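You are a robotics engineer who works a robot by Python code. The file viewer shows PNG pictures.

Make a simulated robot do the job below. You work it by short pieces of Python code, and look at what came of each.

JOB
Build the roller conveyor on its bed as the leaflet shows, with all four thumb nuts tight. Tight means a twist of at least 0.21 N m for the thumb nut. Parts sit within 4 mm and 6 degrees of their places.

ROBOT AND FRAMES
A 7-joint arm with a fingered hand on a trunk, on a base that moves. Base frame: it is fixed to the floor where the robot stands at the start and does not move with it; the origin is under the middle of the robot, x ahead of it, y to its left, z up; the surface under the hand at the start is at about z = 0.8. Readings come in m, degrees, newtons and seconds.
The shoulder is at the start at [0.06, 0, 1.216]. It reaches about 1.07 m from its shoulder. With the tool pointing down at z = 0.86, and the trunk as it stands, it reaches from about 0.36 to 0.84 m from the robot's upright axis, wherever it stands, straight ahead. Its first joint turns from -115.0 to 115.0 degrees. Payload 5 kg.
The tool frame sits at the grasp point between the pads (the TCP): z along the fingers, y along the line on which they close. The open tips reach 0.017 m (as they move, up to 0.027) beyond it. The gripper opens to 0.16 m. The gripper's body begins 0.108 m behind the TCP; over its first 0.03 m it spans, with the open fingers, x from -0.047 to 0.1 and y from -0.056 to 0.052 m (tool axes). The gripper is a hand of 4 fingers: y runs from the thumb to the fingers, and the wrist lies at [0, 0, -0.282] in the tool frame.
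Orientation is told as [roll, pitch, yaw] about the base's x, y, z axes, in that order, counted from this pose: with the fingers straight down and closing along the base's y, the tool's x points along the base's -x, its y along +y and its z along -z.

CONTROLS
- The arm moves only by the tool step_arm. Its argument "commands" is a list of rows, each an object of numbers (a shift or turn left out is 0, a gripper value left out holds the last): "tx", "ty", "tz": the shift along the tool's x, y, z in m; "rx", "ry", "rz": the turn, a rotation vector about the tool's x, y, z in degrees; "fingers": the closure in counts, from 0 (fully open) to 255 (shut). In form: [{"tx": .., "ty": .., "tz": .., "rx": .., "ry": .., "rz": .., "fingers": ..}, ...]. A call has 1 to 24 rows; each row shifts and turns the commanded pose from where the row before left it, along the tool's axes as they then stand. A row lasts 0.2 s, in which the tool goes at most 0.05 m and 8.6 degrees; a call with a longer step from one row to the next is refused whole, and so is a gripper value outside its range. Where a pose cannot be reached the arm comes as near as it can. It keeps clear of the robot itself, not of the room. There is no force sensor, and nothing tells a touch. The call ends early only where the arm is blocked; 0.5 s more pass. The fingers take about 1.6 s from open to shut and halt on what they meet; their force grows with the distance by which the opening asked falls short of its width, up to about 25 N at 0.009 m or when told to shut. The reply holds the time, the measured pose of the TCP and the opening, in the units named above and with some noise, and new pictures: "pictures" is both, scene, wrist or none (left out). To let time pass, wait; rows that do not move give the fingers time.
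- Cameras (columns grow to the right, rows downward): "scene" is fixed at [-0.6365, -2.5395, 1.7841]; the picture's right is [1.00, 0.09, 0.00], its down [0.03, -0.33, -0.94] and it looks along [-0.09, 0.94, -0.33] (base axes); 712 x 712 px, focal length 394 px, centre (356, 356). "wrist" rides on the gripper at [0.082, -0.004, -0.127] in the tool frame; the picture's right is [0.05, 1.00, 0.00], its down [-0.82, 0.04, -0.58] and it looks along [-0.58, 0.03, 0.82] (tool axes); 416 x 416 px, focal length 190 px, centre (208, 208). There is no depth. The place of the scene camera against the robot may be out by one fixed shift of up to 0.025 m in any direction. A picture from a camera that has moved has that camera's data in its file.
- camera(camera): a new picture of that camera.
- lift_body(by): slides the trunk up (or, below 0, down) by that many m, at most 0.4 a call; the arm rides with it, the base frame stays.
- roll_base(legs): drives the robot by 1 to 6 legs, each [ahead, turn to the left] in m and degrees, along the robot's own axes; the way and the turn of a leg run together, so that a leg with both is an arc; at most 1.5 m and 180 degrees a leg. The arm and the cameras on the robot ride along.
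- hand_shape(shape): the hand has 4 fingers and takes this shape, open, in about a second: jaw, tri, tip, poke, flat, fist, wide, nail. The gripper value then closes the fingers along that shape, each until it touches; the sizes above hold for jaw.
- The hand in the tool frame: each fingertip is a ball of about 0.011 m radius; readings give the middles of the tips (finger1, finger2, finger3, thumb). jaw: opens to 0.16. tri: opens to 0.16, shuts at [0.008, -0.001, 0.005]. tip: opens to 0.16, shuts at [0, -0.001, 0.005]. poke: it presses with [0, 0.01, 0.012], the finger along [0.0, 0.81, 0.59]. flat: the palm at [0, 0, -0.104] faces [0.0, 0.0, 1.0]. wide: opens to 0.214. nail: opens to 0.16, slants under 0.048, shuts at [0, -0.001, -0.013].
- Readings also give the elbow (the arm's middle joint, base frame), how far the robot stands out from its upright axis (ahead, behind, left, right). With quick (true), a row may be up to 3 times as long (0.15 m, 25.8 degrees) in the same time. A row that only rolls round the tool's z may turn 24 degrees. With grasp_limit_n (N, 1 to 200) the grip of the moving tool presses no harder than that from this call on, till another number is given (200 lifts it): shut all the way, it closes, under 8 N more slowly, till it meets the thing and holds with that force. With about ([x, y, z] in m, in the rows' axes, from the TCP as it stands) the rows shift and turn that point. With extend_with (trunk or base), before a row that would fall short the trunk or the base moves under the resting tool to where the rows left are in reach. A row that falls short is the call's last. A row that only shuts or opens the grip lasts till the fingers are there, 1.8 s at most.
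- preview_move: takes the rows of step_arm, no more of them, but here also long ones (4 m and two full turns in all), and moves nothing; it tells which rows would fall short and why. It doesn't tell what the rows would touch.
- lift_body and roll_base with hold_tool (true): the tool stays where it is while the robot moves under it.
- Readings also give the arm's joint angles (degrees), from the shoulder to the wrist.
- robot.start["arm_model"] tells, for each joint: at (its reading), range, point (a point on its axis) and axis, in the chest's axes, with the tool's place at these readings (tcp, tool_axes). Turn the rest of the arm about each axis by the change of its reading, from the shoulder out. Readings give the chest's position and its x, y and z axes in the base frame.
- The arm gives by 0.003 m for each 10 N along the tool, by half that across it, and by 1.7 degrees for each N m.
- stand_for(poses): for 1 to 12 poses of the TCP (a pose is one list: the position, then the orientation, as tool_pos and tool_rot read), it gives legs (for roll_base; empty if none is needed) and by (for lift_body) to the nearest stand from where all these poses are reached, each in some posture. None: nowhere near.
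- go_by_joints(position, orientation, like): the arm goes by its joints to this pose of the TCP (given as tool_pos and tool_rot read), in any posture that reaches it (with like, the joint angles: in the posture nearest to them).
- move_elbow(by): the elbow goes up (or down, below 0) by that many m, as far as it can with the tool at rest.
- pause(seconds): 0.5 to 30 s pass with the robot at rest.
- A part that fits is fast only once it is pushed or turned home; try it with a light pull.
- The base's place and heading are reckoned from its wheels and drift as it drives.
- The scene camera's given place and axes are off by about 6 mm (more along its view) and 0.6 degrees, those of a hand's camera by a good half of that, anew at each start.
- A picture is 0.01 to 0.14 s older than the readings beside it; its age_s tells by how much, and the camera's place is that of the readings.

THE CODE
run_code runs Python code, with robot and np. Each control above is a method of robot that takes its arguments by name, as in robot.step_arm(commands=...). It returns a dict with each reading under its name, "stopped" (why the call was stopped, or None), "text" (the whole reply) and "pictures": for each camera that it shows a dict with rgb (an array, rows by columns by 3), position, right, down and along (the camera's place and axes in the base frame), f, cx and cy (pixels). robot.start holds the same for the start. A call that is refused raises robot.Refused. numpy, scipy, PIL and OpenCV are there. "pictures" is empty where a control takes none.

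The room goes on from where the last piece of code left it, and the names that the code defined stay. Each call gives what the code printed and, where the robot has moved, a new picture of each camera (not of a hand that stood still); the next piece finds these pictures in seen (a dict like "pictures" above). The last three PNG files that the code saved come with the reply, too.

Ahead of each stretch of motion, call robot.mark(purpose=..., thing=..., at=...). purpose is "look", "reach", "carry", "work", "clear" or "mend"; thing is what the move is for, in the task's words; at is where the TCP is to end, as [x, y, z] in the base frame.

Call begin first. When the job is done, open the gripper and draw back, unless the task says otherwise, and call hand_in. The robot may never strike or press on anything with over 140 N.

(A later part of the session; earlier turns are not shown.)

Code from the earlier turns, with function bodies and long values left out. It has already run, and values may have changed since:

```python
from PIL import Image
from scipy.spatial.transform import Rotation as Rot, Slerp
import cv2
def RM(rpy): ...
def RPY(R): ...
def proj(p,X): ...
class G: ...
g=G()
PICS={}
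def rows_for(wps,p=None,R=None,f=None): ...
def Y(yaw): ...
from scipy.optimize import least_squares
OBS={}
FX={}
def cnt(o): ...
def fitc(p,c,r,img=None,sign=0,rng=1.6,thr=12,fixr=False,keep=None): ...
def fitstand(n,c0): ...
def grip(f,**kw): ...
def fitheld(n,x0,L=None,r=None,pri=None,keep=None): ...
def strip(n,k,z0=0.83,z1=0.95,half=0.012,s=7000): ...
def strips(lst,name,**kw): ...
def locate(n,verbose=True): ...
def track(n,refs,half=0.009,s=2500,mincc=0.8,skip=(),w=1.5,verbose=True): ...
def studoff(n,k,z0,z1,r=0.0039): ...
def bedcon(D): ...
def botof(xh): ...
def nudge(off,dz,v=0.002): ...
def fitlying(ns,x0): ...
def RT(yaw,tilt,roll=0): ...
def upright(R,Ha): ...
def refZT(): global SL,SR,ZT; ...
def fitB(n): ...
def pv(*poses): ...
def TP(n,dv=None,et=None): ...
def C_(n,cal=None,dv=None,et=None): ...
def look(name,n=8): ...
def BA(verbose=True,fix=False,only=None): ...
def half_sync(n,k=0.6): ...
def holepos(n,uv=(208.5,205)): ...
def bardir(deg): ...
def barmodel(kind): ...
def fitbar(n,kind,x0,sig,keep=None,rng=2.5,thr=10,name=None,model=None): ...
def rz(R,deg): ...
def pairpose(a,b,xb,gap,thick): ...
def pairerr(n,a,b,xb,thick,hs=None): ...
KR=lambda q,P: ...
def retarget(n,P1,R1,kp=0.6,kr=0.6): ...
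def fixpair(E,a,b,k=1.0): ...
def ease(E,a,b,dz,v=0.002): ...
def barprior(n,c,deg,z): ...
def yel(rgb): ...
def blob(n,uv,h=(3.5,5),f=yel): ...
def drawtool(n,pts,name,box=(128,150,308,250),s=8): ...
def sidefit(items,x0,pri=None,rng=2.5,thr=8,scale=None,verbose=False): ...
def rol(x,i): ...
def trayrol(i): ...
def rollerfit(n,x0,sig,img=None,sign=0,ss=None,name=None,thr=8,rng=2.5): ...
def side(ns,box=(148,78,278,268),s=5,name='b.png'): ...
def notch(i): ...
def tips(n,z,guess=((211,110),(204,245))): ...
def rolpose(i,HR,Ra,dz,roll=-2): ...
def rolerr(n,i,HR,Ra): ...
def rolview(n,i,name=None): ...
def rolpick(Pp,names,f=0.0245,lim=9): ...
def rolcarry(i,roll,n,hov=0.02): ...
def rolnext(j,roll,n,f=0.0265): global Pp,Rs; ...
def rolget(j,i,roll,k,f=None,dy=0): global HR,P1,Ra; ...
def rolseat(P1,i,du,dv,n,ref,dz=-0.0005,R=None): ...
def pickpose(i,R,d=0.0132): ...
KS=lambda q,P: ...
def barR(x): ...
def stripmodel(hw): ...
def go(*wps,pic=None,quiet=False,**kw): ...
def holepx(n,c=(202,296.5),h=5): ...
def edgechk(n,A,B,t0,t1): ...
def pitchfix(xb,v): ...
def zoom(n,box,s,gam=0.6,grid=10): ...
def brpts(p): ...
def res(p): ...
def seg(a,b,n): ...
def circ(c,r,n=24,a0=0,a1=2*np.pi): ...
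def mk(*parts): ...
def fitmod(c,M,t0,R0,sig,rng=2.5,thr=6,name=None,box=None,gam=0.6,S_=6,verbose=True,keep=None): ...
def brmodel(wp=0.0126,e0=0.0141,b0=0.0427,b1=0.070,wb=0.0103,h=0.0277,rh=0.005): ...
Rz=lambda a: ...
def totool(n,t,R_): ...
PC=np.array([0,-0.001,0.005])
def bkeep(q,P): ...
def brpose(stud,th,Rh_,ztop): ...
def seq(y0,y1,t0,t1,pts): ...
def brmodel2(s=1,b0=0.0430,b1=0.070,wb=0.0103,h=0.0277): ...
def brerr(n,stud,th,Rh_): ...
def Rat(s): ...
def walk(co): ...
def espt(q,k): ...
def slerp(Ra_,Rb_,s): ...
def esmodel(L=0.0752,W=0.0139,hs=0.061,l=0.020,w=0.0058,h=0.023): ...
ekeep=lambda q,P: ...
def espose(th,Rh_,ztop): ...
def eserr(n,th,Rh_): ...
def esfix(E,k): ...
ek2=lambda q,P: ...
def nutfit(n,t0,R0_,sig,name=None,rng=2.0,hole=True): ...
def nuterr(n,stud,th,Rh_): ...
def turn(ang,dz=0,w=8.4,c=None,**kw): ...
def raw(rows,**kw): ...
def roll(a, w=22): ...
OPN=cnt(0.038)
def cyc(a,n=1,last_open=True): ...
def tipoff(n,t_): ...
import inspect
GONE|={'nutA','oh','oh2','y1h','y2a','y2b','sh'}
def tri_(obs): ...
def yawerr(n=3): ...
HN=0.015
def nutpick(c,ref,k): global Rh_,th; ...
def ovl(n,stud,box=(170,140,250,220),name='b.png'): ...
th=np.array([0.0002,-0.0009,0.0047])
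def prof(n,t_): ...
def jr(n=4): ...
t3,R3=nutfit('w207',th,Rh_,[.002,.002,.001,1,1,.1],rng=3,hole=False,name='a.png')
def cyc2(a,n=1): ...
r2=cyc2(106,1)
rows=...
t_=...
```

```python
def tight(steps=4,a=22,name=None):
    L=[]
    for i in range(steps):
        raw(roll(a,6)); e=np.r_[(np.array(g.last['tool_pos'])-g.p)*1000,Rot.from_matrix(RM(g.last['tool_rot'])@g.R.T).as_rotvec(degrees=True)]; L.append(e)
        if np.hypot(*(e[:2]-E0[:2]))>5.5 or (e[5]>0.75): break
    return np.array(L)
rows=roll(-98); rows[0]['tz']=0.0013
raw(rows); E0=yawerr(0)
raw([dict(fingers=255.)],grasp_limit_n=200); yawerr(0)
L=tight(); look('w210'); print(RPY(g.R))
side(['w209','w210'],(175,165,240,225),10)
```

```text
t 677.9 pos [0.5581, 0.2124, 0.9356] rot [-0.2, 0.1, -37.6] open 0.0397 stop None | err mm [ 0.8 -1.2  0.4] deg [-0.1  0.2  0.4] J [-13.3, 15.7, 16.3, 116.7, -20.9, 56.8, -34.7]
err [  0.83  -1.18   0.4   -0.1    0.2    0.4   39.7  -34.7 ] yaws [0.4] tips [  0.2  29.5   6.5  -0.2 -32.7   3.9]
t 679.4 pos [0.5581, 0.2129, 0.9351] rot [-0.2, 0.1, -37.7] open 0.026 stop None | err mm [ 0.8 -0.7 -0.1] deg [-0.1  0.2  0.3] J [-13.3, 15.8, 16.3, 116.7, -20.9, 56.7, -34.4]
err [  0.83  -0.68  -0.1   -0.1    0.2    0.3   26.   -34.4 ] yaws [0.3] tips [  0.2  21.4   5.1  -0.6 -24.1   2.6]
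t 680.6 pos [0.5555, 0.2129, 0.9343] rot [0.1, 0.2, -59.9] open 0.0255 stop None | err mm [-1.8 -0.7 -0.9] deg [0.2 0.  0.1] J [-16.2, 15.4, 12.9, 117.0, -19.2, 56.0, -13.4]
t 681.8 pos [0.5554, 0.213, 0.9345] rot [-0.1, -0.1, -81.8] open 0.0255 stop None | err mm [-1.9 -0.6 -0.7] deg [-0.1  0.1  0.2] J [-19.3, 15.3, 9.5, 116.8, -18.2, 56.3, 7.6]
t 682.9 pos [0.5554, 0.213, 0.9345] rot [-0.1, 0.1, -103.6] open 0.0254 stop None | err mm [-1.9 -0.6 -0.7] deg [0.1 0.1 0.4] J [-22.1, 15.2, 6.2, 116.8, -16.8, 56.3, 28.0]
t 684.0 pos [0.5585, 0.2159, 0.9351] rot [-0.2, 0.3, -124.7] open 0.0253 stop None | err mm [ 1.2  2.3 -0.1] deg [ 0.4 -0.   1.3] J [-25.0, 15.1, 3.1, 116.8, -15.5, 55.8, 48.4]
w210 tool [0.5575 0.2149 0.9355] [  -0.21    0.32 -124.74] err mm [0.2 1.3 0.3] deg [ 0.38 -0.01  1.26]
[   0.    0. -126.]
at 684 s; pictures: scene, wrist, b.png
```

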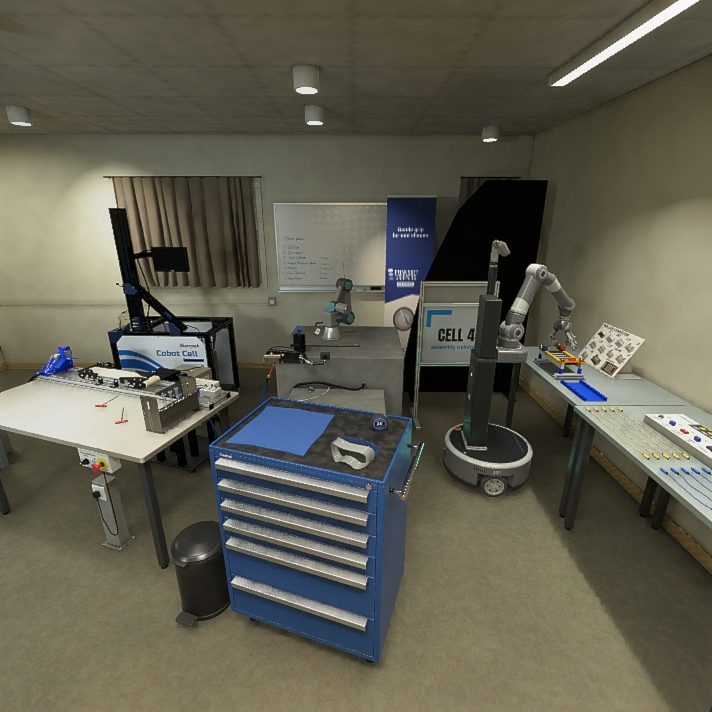

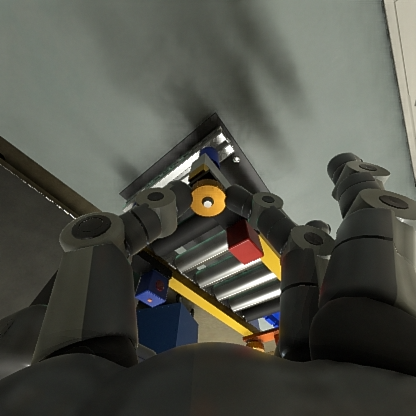

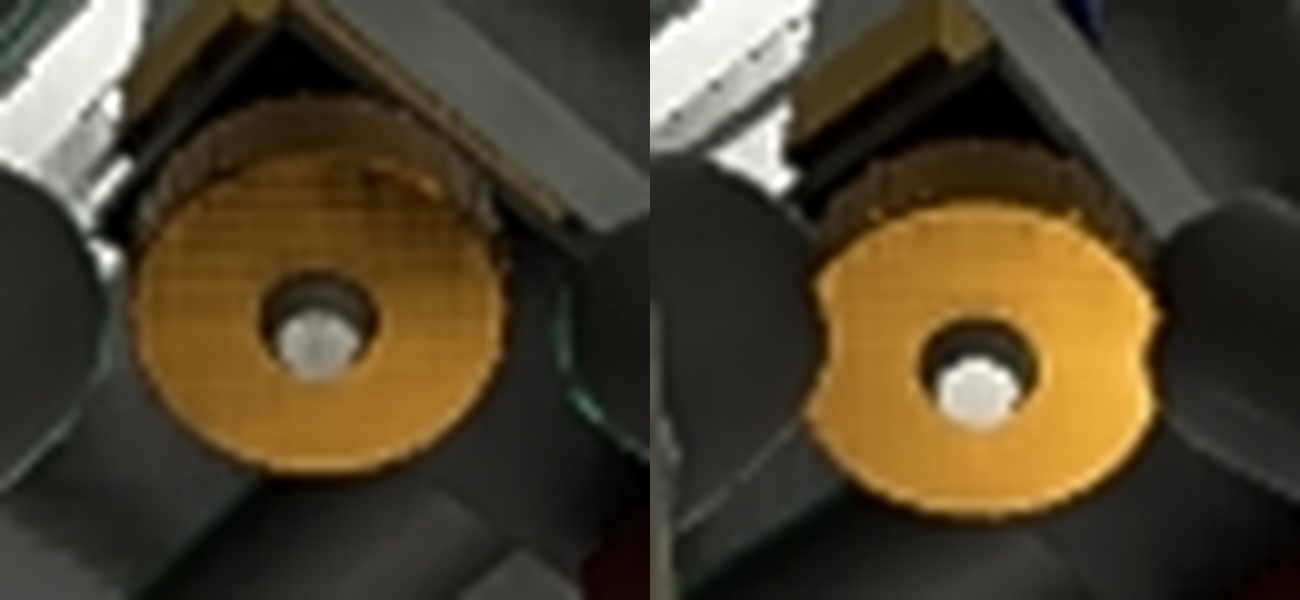

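```python
j1=np.r_[g.last['joint angles'],g.last['tool_rot'][2]]
raw([dict(fingers=OPN)]); j0=np.r_[g.last['joint angles'],g.last['tool_rot'][2]]; print('spring',(j0-j1).round(2))
rows=roll(-66); rows[0]['tz']=-0.0006
raw(rows); E0=yawerr(0)
raw([dict(fingers=255.)]); yawerr(0)
L=tight(3,12); look('w211',n=4)
j1=np.r_[g.last['joint angles'],g.last['tool_rot'][2]]
side(['w210','w211'],(175,165,240,225),10)
```

```text
t 685.5 pos [0.5561, 0.2136, 0.9354] rot [-0.2, -0.2, -125.8] open 0.0376 stop None | err mm [-1.2  0.   0.2] deg [-0.   0.3  0.2] J [-25.3, 15.3, 2.8, 116.6, -16.0, 56.5, 49.4]
spring [-0.3  0.2 -0.3 -0.2 -0.5  0.7  1.  -1.1]
t 686.6 pos [0.5575, 0.2131, 0.9368] rot [-0.2, 0.2, -59.5] open 0.0376 stop None | err mm [ 0.2 -0.5  1. ] deg [0.1 0.3 0.5] J [-16.1, 15.5, 13.0, 116.6, -19.5, 56.7, -14.1]
err [  0.23  -0.48   1.     0.07   0.27   0.5   37.6  -14.1 ] yaws [0.5] tips [  0.1  28.9   5.3   0.3 -31.3   4. ]
t 687.9 pos [0.5579, 0.213, 0.936] rot [-0.1, 0.1, -59.8] open 0.0254 stop None | err mm [ 0.6 -0.6  0.2] deg [0.  0.1 0.2] J [-16.2, 15.6, 12.9, 116.6, -19.5, 56.6, -13.6]
err [  0.63  -0.58   0.2    0.04   0.14   0.2   25.4  -13.6 ] yaws [0.2] tips [  0.1  22.2   5.7   0.2 -23.7   2.3]
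t 688.7 pos [0.5579, 0.2126, 0.9362] rot [0.0, 0.2, -71.5] open 0.025 stop None | err mm [ 0.6 -1.   0.4] deg [0.2 0.1 0.5] J [-17.6, 15.3, 11.1, 116.9, -18.5, 56.2, -2.7]
t 689.4 pos [0.5574, 0.2128, 0.9364] rot [-0.3, 0.3, -83.4] open 0.025 stop None | err mm [ 0.1 -0.8  0.6] deg [0.3 0.3 0.6] J [-19.2, 15.2, 9.4, 116.8, -17.8, 56.5, 8.4]
t 690.2 pos [0.5572, 0.2102, 0.9358] rot [-0.2, 0.0, -96.0] open 0.0246 stop None | err mm [-0.1 -3.4  0. ] deg [ 0.   0.2 -0. ] J [-21.0, 15.1, 7.3, 116.9, -17.4, 56.3, 20.6]
w211 tool [0.5565 0.2095 0.9359] [ -0.22  -0.06 -95.94] err mm [-0.8 -4.1  0.1] deg [-0.04  0.22  0.06]
at 690 s; pictures: scene, wrist, b.png
```

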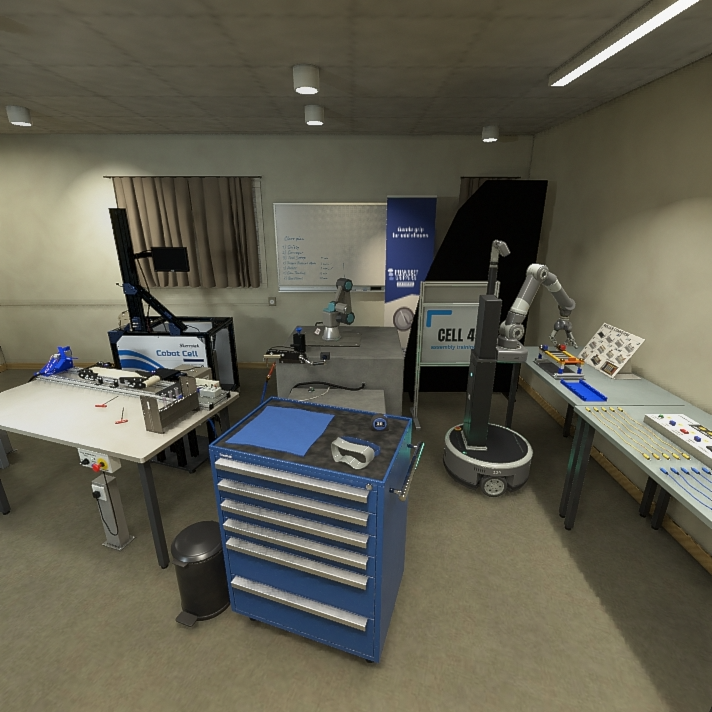

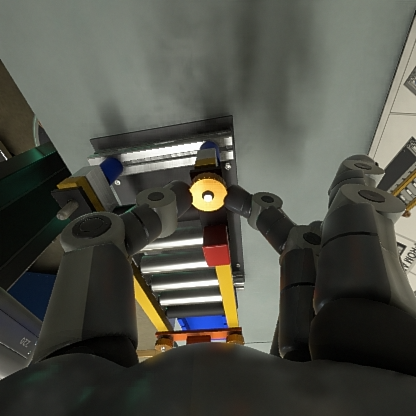

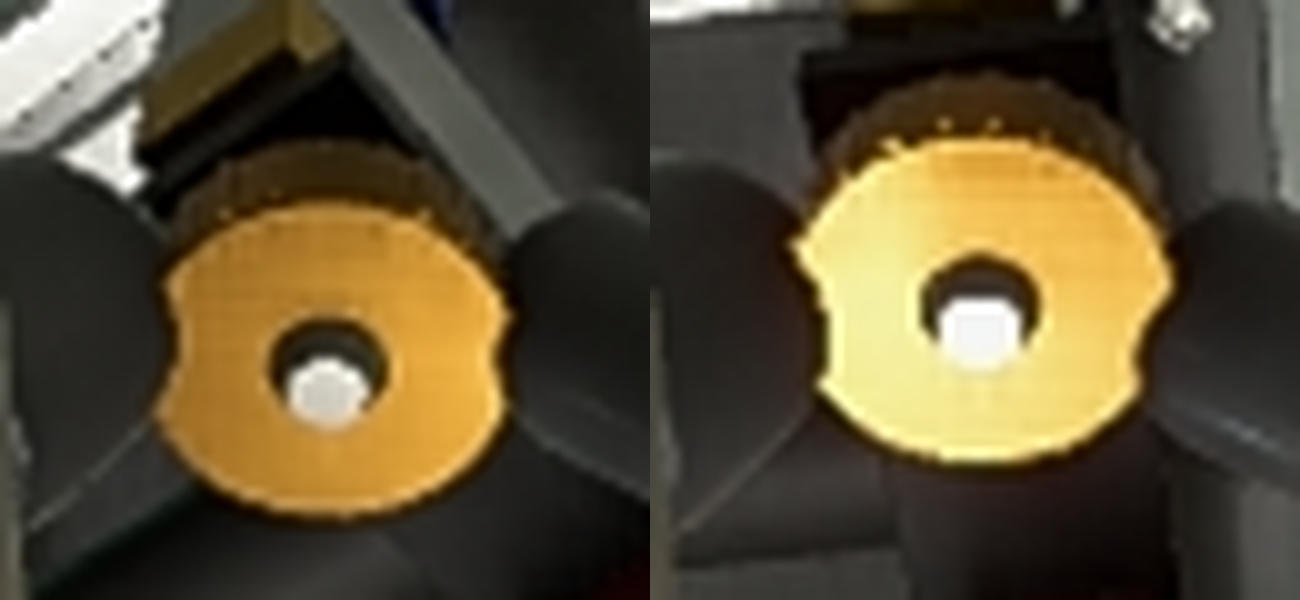

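```python
raw([dict(fingers=OPN)]); j0=np.r_[g.last['joint angles'],g.last['tool_rot'][2]]; print('spring',(j0-j1).round(2))
look('w212'); t_,R_=nutfit('w212',*totool('w212',np.r_[0.5557,0.2127,0.9345],np.eye(3)),[.002,.002,.002,.3,.3,.1],rng=3,hole=False,name='a.png'); print(t_,tipoff('w212',t_),prof('w212',t_),TP('w212')[0]+TP('w212')[1]@t_)
Image.fromarray(zoom('w212',(150,120,290,350),4,gam=0.5)).save('b.png')
```

```text
t 691.7 pos [0.557, 0.2131, 0.9365] rot [-0.1, -0.1, -95.8] open 0.0383 stop None | err mm [-0.3 -0.5  0.7] deg [-0.1  0.1  0.2] J [-21.1, 15.1, 7.4, 116.8, -17.5, 56.5, 20.6]
spring [-0.1  0.   0.1 -0.1 -0.1  0.2  0.   0.2]
w212 tool [0.5557 0.2123 0.9364] [ -0.17  -0.04 -95.77] err mm [-1.6 -1.3  0.6] deg [-0.03  0.17  0.23]
fit d [ 1.06  0.39 -0.83] [ 0.01 -0.04  0.  ] n [0, 59] med [None, 0.04]
[0.0014 0.0004 0.0011] (3.12, array([0., 0.])) {'tip': array([207.52, 200.35]), 'holeTop': np.float64(193.15), 'outer': np.float64(213.45), 'd_tip_holeTop': np.float64(7.2), 'd_outer_tip': np.float64(13.1), 'holeA': np.float64(86.0), 'hc_minus': np.float64(5.53)} [0.5562 0.2137 0.9353]
at 692 s; pictures: scene, wrist, a.png, b.png
```

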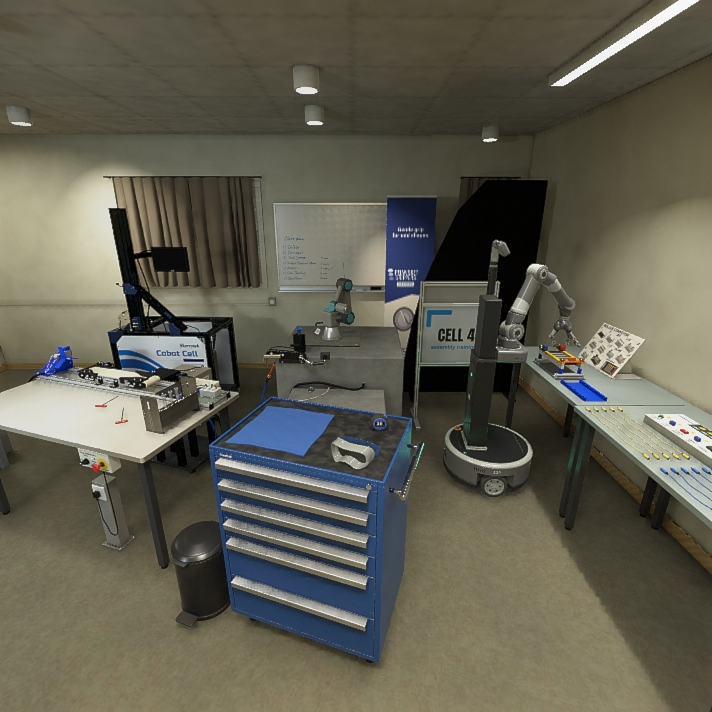

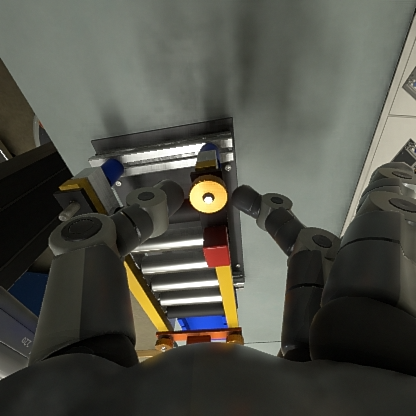

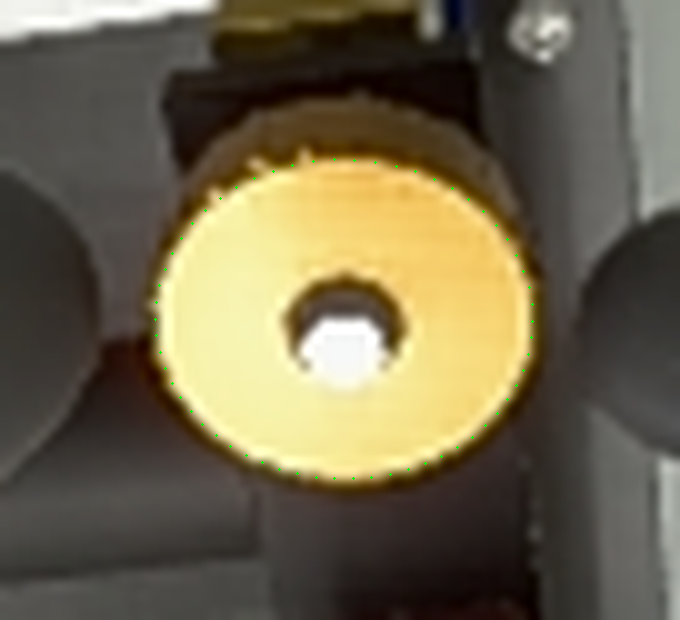

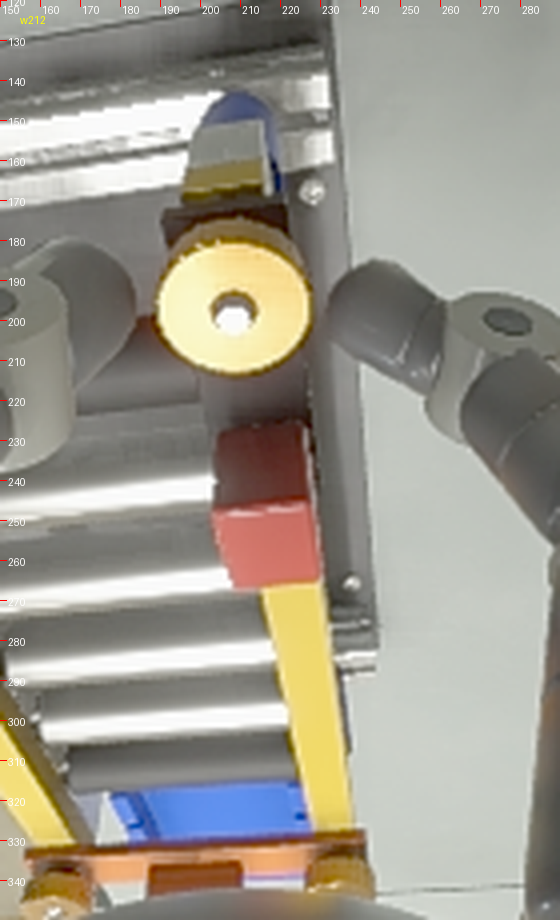

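```python
rows=roll(-42)
raw(rows+[dict(fingers=255.)]); yawerr(0); look('w213',n=4)
raw(roll(33,11)); yawerr(0); look('w214',n=4)
raw(roll(22,11)); yawerr(0); look('w215',n=4); j1=np.r_[g.last['joint angles'],g.last['tool_rot'][2]]
raw([dict(fingers=OPN)]); j0=np.r_[g.last['joint angles'],g.last['tool_rot'][2]]; print('spring',(j0-j1).round(2))
look('w216'); t_,R_=nutfit('w216',*totool('w216',np.r_[0.5557,0.2127,0.9345],np.eye(3)),[.002,.002,.002,.3,.3,.1],rng=3,hole=False); print(t_,tipoff('w216',t_),prof('w216',t_))
side(['w213','w214','w215','w216'],(180,172,235,222),7)
```

```text
t 694.0 pos [0.5571, 0.2114, 0.9356] rot [0.0, -0.1, -53.8] open 0.0256 stop None | err mm [-0.2 -2.2 -0.2] deg [-0.1 -0.1  0.2] J [-15.4, 15.4, 13.8, 117.0, -19.8, 56.2, -19.2]
err [ -0.17  -2.18  -0.2   -0.08  -0.06   0.2   25.6  -19.2 ] yaws [0.2] tips [ -0.3  23.    6.1  -0.5 -23.1   2.4]
w213 tool [0.5561 0.2115 0.935 ] [ -0.02  -0.08 -53.83] err mm [-1.2 -2.  -0.8] deg [-0.08 -0.03  0.17]
t 695.1 pos [0.5566, 0.2056, 0.935] rot [-0.3, -0.1, -86.8] open 0.0246 stop None | err mm [-0.7 -8.  -0.8] deg [-0.1  0.3  0.2] J [-19.5, 15.2, 8.6, 117.0, -18.1, 56.5, 11.5]
err [-0.67 -7.98 -0.8  -0.12  0.29  0.2  24.6  11.5 ] yaws [0.2] tips [  0.2  19.6   4.9  -0.5 -23.1   2.4]
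w214 tool [0.556  0.2052 0.9352] [ -0.29  -0.17 -86.73] err mm [-1.3 -8.4 -0.6] deg [-0.18  0.28  0.27]
t 695.9 pos [0.5554, 0.2087, 0.9359] rot [-0.1, -0.3, -108.6] open 0.0226 stop None | err mm [-1.9 -4.9  0.1] deg [-0.3  0.2  0.4] J [-22.7, 14.9, 5.3, 117.1, -17.0, 56.5, 32.5]
err [-1.87 -4.88  0.1  -0.25  0.19  0.4  22.6  32.5 ] yaws [0.4] tips [ -0.1  20.8   6.3  -0.5 -23.1   2.4]
w215 tool [0.5543 0.2075 0.9364] [  -0.2    -0.28 -108.55] err mm [-3.  -6.1  0.6] deg [-0.2   0.28  0.45]
t 697.4 pos [0.5558, 0.2131, 0.9362] rot [-0.4, 0.0, -108.8] open 0.0376 stop None | err mm [-1.5 -0.5  0.4] deg [0.1 0.4 0.2] J [-22.8, 15.3, 5.4, 116.5, -16.8, 56.8, 32.9]
spring [-0.1  0.4  0.1 -0.6  0.2  0.3  0.4 -0.2]
w216 tool [0.5555 0.2116 0.9361] [  -0.41   -0.16 -108.82] err mm [-1.7 -2.   0.3] deg [-0.02  0.44  0.18]
fit d [-0.27  0.17 -0.77] [ 0.02 -0.01  0.  ] n [0, 60] med [None, -0.0]
[ 0.0009 -0.      0.0009] (3.24, array([0.08, 0.  ])) {'tip': array([208.76, 200.87]), 'holeTop': np.float64(193.86), 'outer': np.float64(213.56), 'd_tip_holeTop': np.float64(7.02), 'd_outer_tip': np.float64(12.68), 'holeA': np.float64(88.4), 'hc_minus': np.float64(5.23)}
at 697 s; pictures: scene, wrist, b.png
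```

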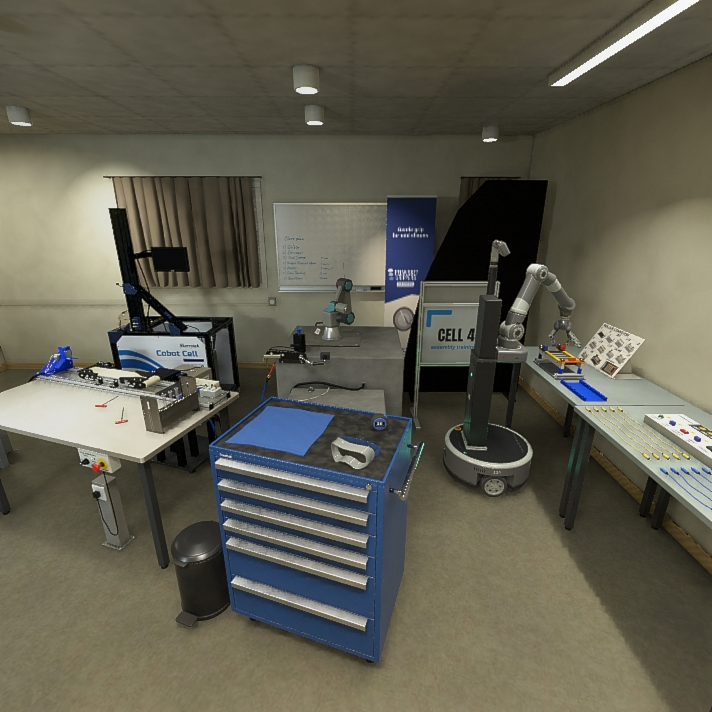

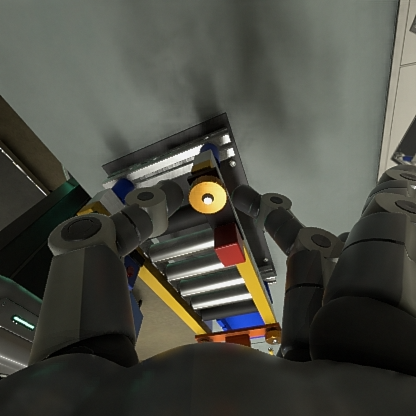

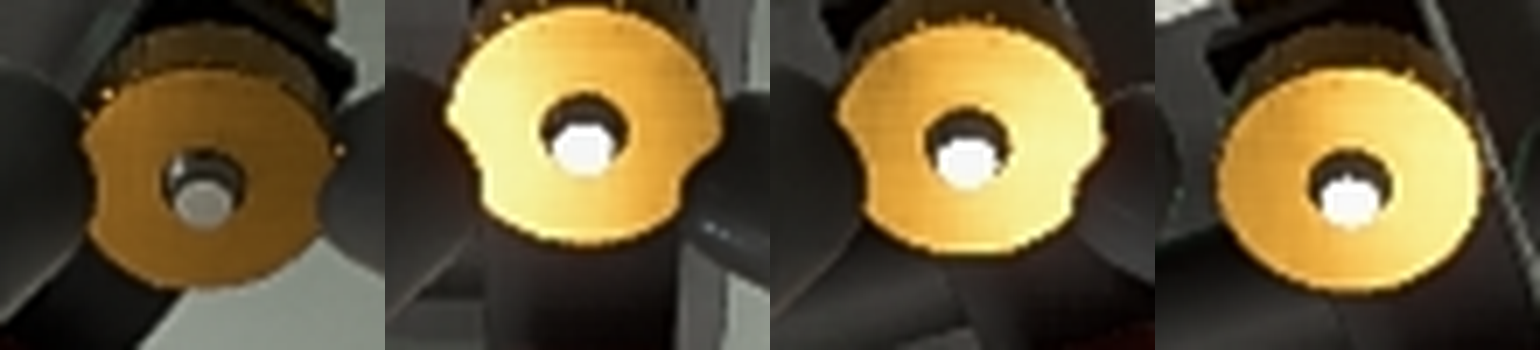

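```python
def prev(wps):
    rows,p,R,f=rows_for([dict(w,v=4,w=w.get('w',60)) for w in wps]); r=robot.preview_move(commands=rows); print(len(rows),r['text'] if isinstance(r,dict) else r); return r
S=np.r_[FX['stNL'][:2],0.938]; D=np.r_[FX['nutD'][:2],0.82]
up=dict(p=g.p+[0,0,0.05])
prev([up,dict(p=D+[0,0,0.1],R=Y(-150)),dict(p=D),dict(p=D+[0,0,0.16]),dict(p=S+[0,0,0.04],R=Y(-210)),dict(p=S)]+[dict(R=Y(-210-12*i)) for i in range(1,10)])
prev([up,dict(p=D+[0,0,0.1],R=Y(-20)),dict(p=D),dict(p=D+[0,0,0.16],R=Y(20)),dict(p=S+[0,0,0.04],R=Y(42)),dict(p=S)]+[dict(R=Y(42+12*i)) for i in range(1,10)])
```

```text
15 every row is in reach
fingertips at the last pose, as now bent (base frame): [[0.329, 0.271, 0.952], [0.415, 0.222, 0.932], [0.375, 0.31, 0.95], [0.456, 0.177, 0.935]]
16 every row is in reach
fingertips at the last pose, as now bent (base frame): [[0.399, 0.079, 0.952], [0.42, 0.175, 0.932], [0.348, 0.11, 0.95], [0.45, 0.228, 0.935]]
at 697 s; pictures: scene, wrist
```

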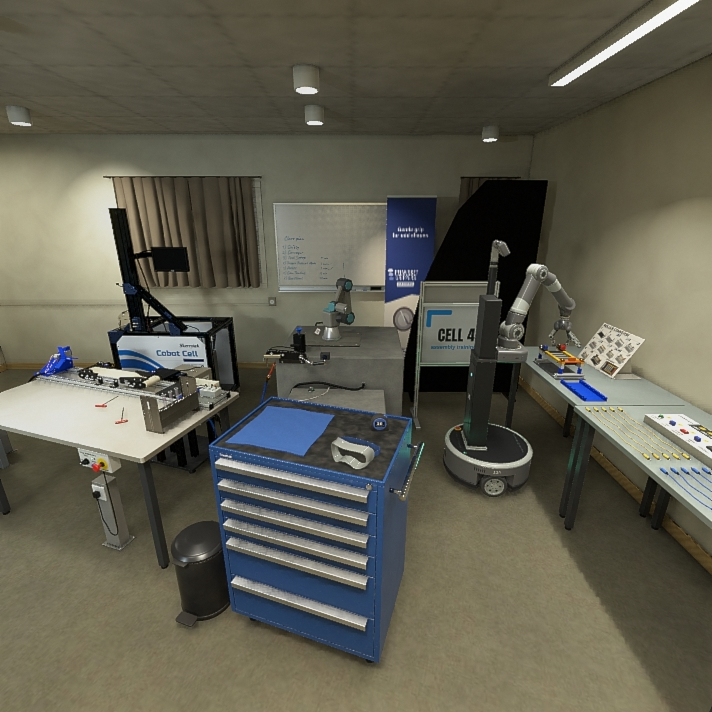

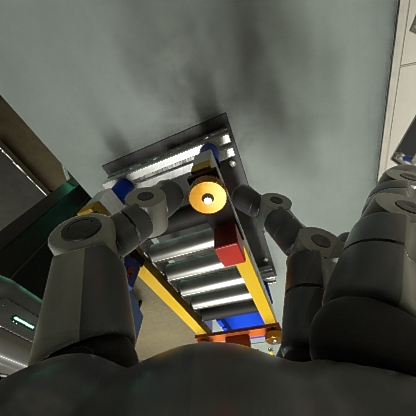

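```python
AM=robot.start['arm_model']; CH=np.array(g.last['chest position'])
def fk_(q):
    R=np.eye(3); t=np.zeros(3); pts=[]
    for i in range(7):
        a=np.array(AM['axis'][i]); p=np.array(AM['point'][i]); pts.append(R@p+t+CH)
        Ri=Rot.from_rotvec(a/np.linalg.norm(a)*(q[i]-AM['at'][i]),degrees=True).as_matrix()
        t=t+R@(p-Ri@p); R=R@Ri
    return R@np.array(AM['tcp'])+t+CH, R@np.array(AM['tool_axes']).T, np.array(pts)
print(fk_(g.last['joint angles'])[0],g.last['tool_pos'],RPY(fk_(g.last['joint angles'])[1]))
def ik_(P,R,j3,q0):
    def f(q):
        p,R_,_=fk_(q); return np.r_[(p-P)*100,Rot.from_matrix(R_@R.T).as_rotvec()*20,(q[2]-j3)*0.1]
    s=least_squares(f,q0); return s.x,np.abs(s.fun).max()
for sgn in(1,-1):
    q=np.array([-35,0,0,135,-15,50,-140.])
    for j3 in range(0,sgn*121,sgn*15):
        q,e=ik_(S,Y(70),j3,q); print(j3,q.round(0),round(e,3),'elbow',fk_(q)[2][3].round(2),'yaw limits',round(70+q[6]+170),round(70-360+q[6]+360-170))
```

```text
[0.5576 0.2137 0.9362] [0.5558, 0.2131, 0.9362] [  -0.3665   -0.1427 -108.9153]
0 [ -35.    1.   -0.  135.  -14.   52. -138.] 0.0 elbow [0.19 0.03 1.47] yaw limits 102 -238
15 [ -20.    1.   15.  135.  -14.   52. -138.] 0.0 elbow [0.19 0.03 1.47] yaw limits 102 -238
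30 [  -5.    1.   30.  135.  -14.   52. -138.] 0.0 elbow [0.19 0.02 1.47] yaw limits 102 -238
45 [   9.    1.   45.  135.  -14.   52. -137.] 0.0 elbow [0.19 0.02 1.47] yaw limits 103 -237
60 [  24.    1.   60.  135.  -15.   52. -137.] 0.0 elbow [0.19 0.02 1.47] yaw limits 103 -237
75 [  39.    2.   75.  135.  -17.   52. -135.] 0.0 elbow [0.2  0.01 1.47] yaw limits 105 -235
90 [  50.   13.   90.  135.  -32.   54. -121.] 0.0 elbow [ 0.24 -0.04  1.46] yaw limits 119 -221
105 [  70.   -2.  105.  135.  -11.   52. -141.] 0.0 elbow [0.18 0.04 1.47] yaw limits 99 -241
120 [  85.   -1.  120.  135.  -12.   52. -140.] 0.0 elbow [0.18 0.03 1.47] yaw limits 100 -240
0 [ -35.    1.   -0.  135.  -14.   52. -138.] 0.0 elbow [0.19 0.03 1.47] yaw limits 102 -238
-15 [ -50.    1.  -15.  135.  -13.   52. -138.] 0.0 elbow [0.19 0.03 1.47] yaw limits 102 -238
-30 [ -65.    1.  -30.  135.  -13.   52. -139.] 0.0 elbow [0.19 0.03 1.47] yaw limits 101 -239
-45 [ -80.    1.  -45.  135.  -13.   52. -139.] 0.0 elbow [0.19 0.03 1.47] yaw limits 101 -239
-60 [ -95.    1.  -60.  135.  -12.   52. -140.] 0.0 elbow [0.18 0.03 1.47] yaw limits 100 -240
-75 [-110.    2.  -75.  135.  -11.   52. -141.] 0.0 elbow [0.18 0.04 1.47] yaw limits 99 -241
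-90 [-120.   13.  -90.  135.    4.   54. -157.] 0.0 elbow [0.14 0.1  1.46] yaw limits 83 -257
-105 [-141.   -2. -105.  135.  -17.   52. -135.] 0.0 elbow [0.2  0.01 1.47] yaw limits 105 -235
-120 [-156.   -1. -120.  135.  -15.   52. -137.] 0.0 elbow [0.19 0.02 1.47] yaw limits 103 -237
at 697 s; pictures: none, as the robot has not moved
```

```python
print(OBS['nutD'].keys())
ns=[n for n in OBS['nutD'] if n in PICS][-3:]
ims=[]
for n in ns+['w140']:
    im=np.ascontiguousarray(PICS[n]['rgb']).astype(np.uint8).copy(); q=proj(C_(n),FX['nutD']); cv2.circle(im,(int(q[0]),int(q[1])),14,(255,0,0),1)
    for a in(-20,20):
        R=Y(a); X=FX['nutD']+R@[0,0.125,0]; X[2]=0.802; q=proj(C_(n),X); cv2.circle(im,(int(q[0]),int(q[1])),5,(0,255,0),1)
    ims.append(im)
Image.fromarray(np.hstack(ims)).save('a.png')
```

```text
dict_keys(['w28', 'w23', 'w29', 'w30'])
at 697 s; pictures: a.png
```

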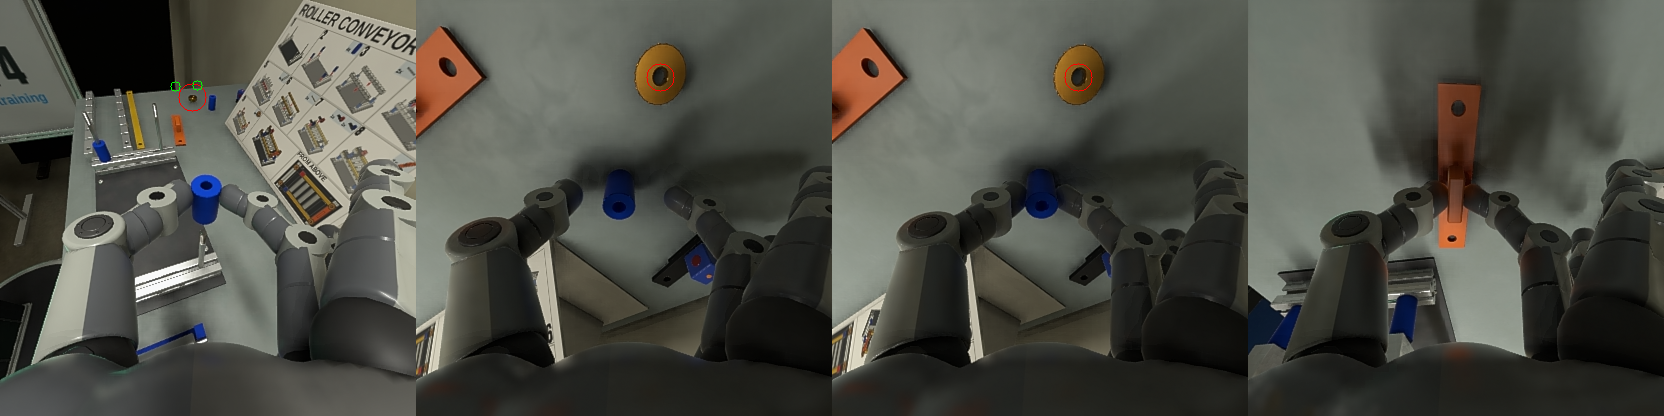

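```python
FX['nutD'][2]=0.8145
Rb=RT(-5,0,-2.5); Pp=np.r_[FX['nutD'][:2],0.8143]-Rb@PC; Ph=Pp+[0,0,0.030]
robot.mark(purpose='clear',thing='thumb nut',at=(g.p+[0,0,0.035]).round(4).tolist())
go(dict(p=g.p+[0,0,0.012],v=0.012),dict(p=g.p+[0.002,0.006,0.035],v=0.025),quiet=True)
robot.mark(purpose='reach',thing='thumb nut',at=Pp.round(4).tolist())
go(dict(p=[0.61,0.36,0.965],R=slerp(g.R,Rb,0.5),f=cnt(0.046),v=0.04),dict(p=Ph+[-0.012,-0.022,0.035],R=Rb,v=0.04),dict(p=Ph,v=0.02),dict(n=1))
look('w217')
cD,r,rms,nn=fitc(C_('w217'),FX['nutD'],0.0047,rng=4); print(cD,r,rms,nn,cD-FX['nutD'])
t0_,R0n=nutfit('w217',*totool('w217',cD,np.eye(3)),[.003,.003,.0002,.2,.2,.1],rng=3,name='a.png'); print(t0_, TP('w217')[0]+TP('w217')[1]@t0_)
```

```text
t 702.3 pos [0.6864, 0.5103, 0.8514] rot [2.4, 0.1, -5.1] open 0.0446 stop None | err mm [-2.  -0.8  2.1] deg [-0.1  0.1 -0.1] J [-33.3, 61.0, 21.8, 53.7, -41.2, 78.7, -55.7]
w217 tool [0.6844 0.5097 0.8515] [ 2.34  0.09 -5.12] err mm [-4.  -1.4  2.2] deg [-0.15  0.1  -0.12]
[0.6886 0.511  0.8145] 0.004680366014006724 0.08834059455784793 60 [0.0002 0.0007 0.    ]
fit d [ 0.1   0.02 -0.05] [-0.   -0.02 -0.  ] n [32, 55] med [0.05, 0.16]
[-0.004   0.0002  0.037 ] [0.6885 0.511  0.8145]
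at 702 s; pictures: scene, wrist, a.png
```

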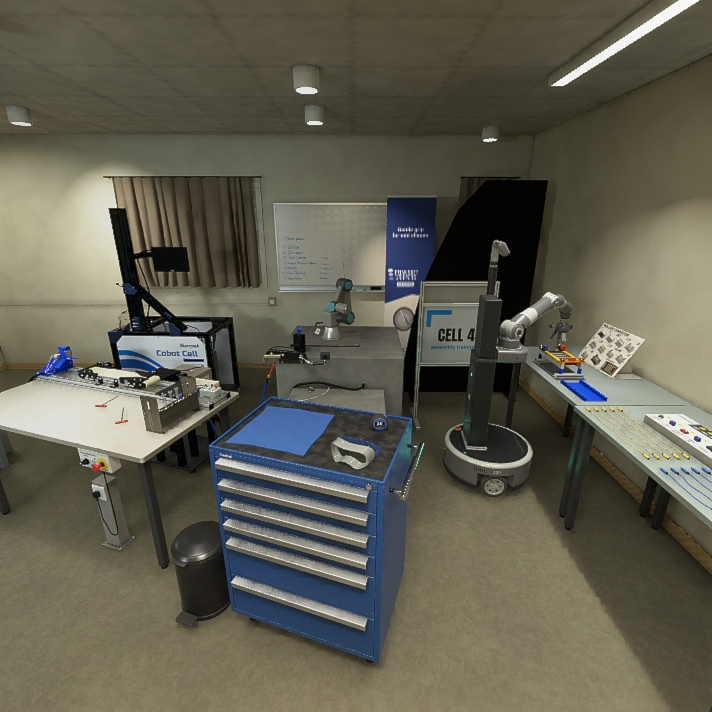

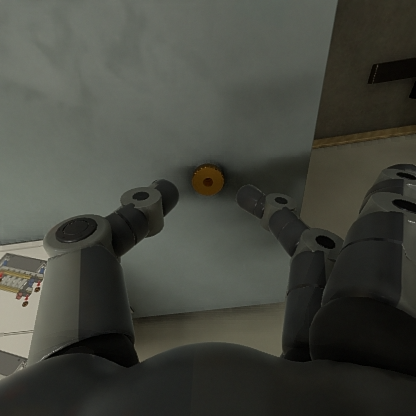

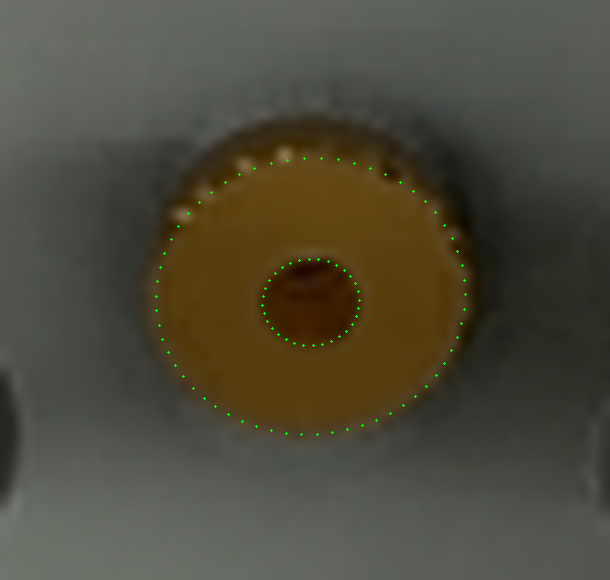

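```python
src=inspect.getsource(nutpick).replace("Pp[2]=0.8192-0.8*(P-g.p)[2]","Pp[2]=max(0.8182,0.8192-0.8*(P-g.p)[2])")
exec(src)
g.dest=[0.4346,0.2012,0.944]; nutpick(cD,'w217',218); GONE.add('nutD')
```

```text
t 703.9 pos [0.6909, 0.513, 0.8199] rot [2.4, 0.3, -5.1] open 0.0403 stop None | err mm [-0.6  0.2  1.7] deg [-0.1  0.3 -0.1] J [-33.6, 64.1, 21.4, 52.3, -41.0, 76.5, -55.1]
w218 tool [0.6896 0.5117 0.8206] [ 2.34  0.19 -5.12] err mm [-1.9 -1.   2.4] deg [-0.14  0.2  -0.12]
fit d [-1.21  0.28 -0.04] [-0.02  0.01  0.  ] n [32, 56] med [0.13, 0.08]
[-0.0002 -0.0008  0.006 ]
t 705.4 pos [0.6902, 0.5122, 0.8201] rot [2.3, 0.2, -5.0] open 0.0268 stop None | err mm [-1.3 -0.6  1.9] deg [-0.2  0.2  0. ] J [-33.6, 64.1, 21.4, 52.3, -41.0, 76.5, -55.1]
[[0.0299, 0.1128, -0.0057], [0.0002, 0.0213, 0.0066], [-0.0301, 0.1129, -0.006], [-0.0005, -0.0268, 0.0038]]
w219 tool [0.6894 0.511  0.8207] [ 2.27  0.12 -5.05] err mm [-2.1 -1.7  2.5] deg [-0.22  0.14 -0.05]
fit d [ 0.2  -1.32 -0.06] [-0.07 -0.13 -0.  ] n [32, 33] med [0.19, 0.06]
[-0.     -0.0021  0.006 ]
t 706.9 pos [0.6898, 0.5116, 0.8388] rot [2.4, 0.2, -5.0] open 0.0255 stop None | err mm [-1.7 -1.2  0.6] deg [-0.1  0.2  0. ] J [-33.6, 62.7, 21.4, 52.2, -41.0, 78.2, -55.9]
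w220 tool [0.689  0.5113 0.8387] [ 2.44  0.13 -5.04] err mm [-2.5 -1.5  0.5] deg [-0.05  0.13 -0.04]
[[0.0302, 0.0999, 0.0029], [0.0002, 0.0213, 0.0066], [-0.0304, 0.0948, 0.0046], [-0.0005, -0.0268, 0.0038]]
fit d [-0.07  0.23 -0.18] [ 1.26 -0.01  0.  ] n [32, 32] med [0.13, 0.01]
[-0.0001 -0.0019  0.0058] [-0.1028  1.0806]
at 707 s; pictures: scene, wrist, a.png, b.png
```

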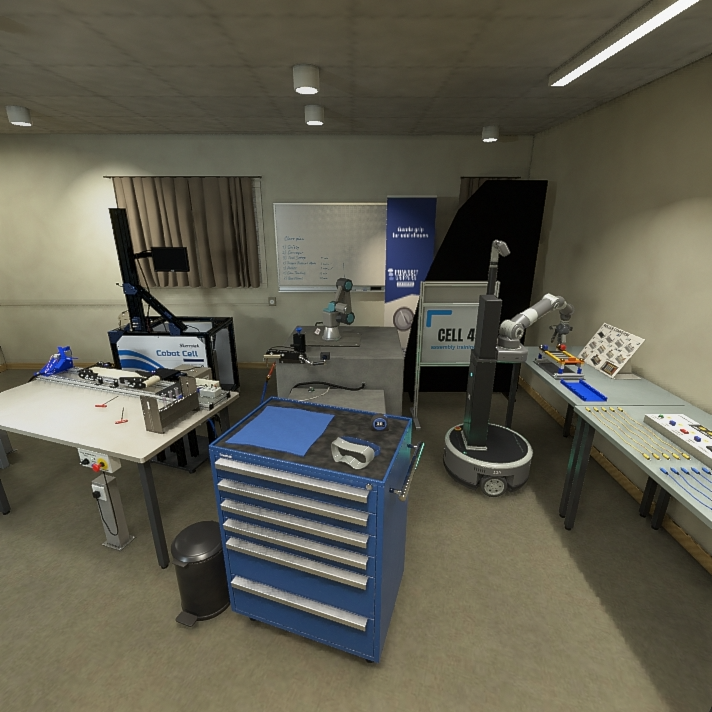

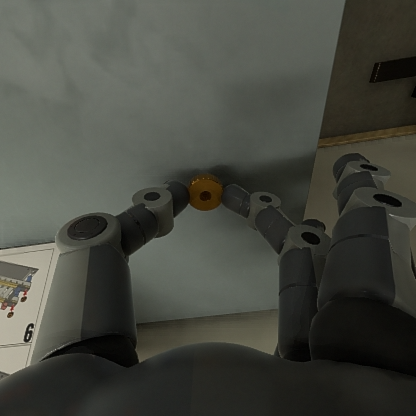

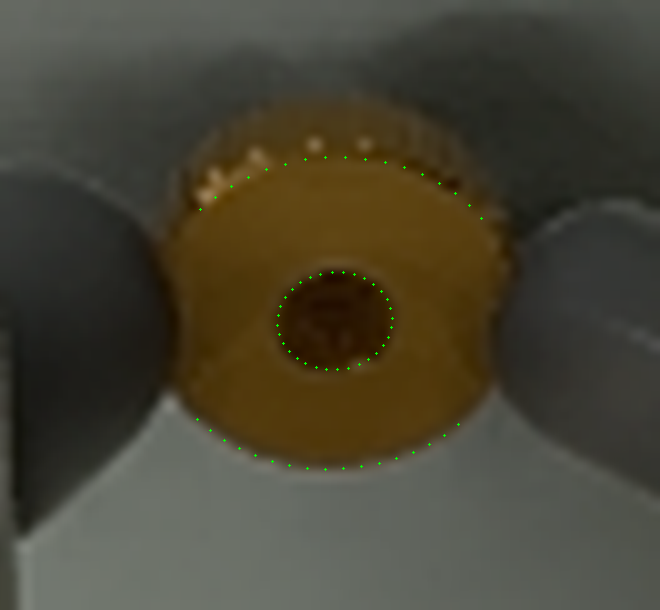

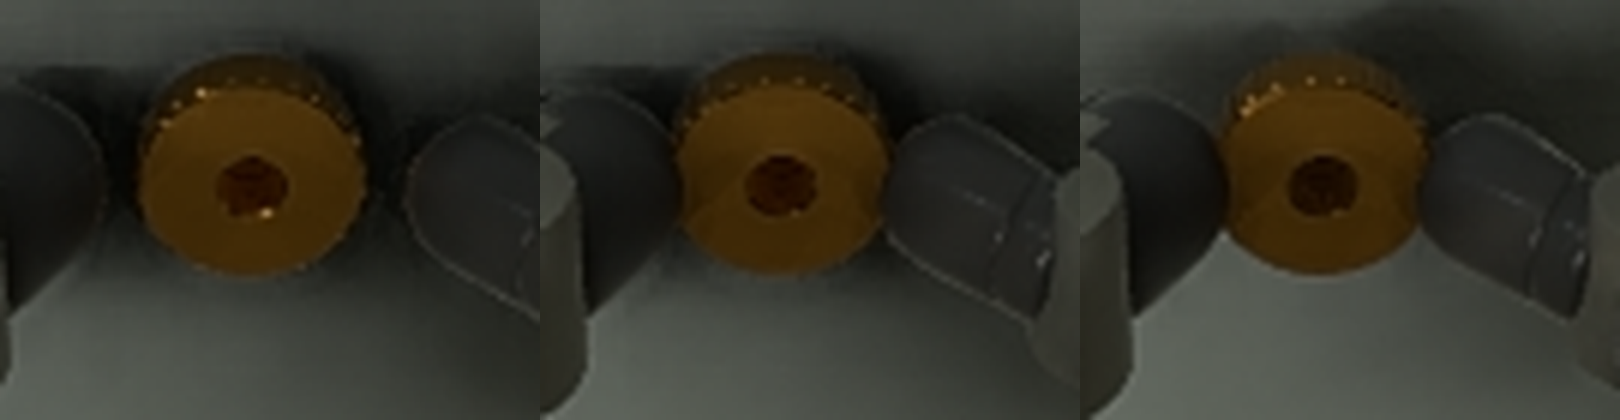

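```python
Rh_=Rb.T.copy()
Rn=RT(98,0,-2.5)
Ph=np.r_[FX['stNL'][:2],0.938+HN+0.014]-Rn@th
print(Ph)
go(dict(p=g.p+[-0.01,-0.008,0.03],v=0.02),dict(p=[0.55,0.38,0.97],R=slerp(g.R,Rn,0.5),v=0.04),dict(p=Ph+[0.014,0.024,0.008],R=Rn,v=0.04),dict(p=Ph,v=0.014),dict(n=1))
look('w221')
t2,R2=nutfit('w221',th,Rh_,[.001,.002,.0003,1,1,.1],rng=3,name='a.png'); print(t2); nuterr('w221','stNL',th,Rh_)
ovl('w221','stNL'); print(g.last['text'])
```

```text
[0.433  0.2008 0.9729]
t 711.4 pos [0.4321, 0.1997, 0.9726] rot [2.7, 0.1, 98.2] open 0.0255 stop None | err mm [-0.9 -1.1 -0.3] deg [-0.1  0.2  0.2] J [6.9, -2.1, 40.8, 131.3, -13.6, 61.7, -172.8]
w221 tool [0.4318 0.1983 0.9725] [ 2.64  0.11 98.18] err mm [-1.2 -2.6 -0.3] deg [-0.13  0.12  0.18]
fit d [-0.33 -0.46 -0.01] [-0.03  0.04  0.  ] n [27, 32] med [-0.09, -0.02]
[-0.0005 -0.0024  0.0058]
stud-hole mm [  1.25   2.6  -13.28] nut top [0.4334 0.1986 0.9667] tilt [0.12 0.13]
clock: 711.4
tool_pos: [0.4321, 0.1997, 0.9726]
tool_rot: [2.7, 0.1, 98.2]
opening: 0.0255
shape: tip
fingertips: [[0.0302, 0.0999, 0.0029], [0.0002, 0.0213, 0.0066], [-0.0304, 0.0948, 0.0046], [-0.0005, -0.0268, 0.0038]]
joint angles: [6.9, -2.1, 40.8, 131.3, -13.6, 61.7, -172.8]
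elbow: [0.1699, 0.0254, 1.4753]
joints allow a turn about the tool's z of: [340.0, 0.0]
trunk travel left (down, up): [-0.696, 0.294]
robot x, y, heading: [0.0936, -0.0044, -0.2]
stands out: [0.425, 0.302, 0.345, 0.345]
chest position: [0.0925, 0.001, 1.0867]
chest axes: [[1.0, 0.0002, -0.0003], [-0.0002, 1.0, -0.0001], [0.0003, 0.0001, 1.0]]
at 711 s; pictures: scene, wrist, a.png, b.png
```

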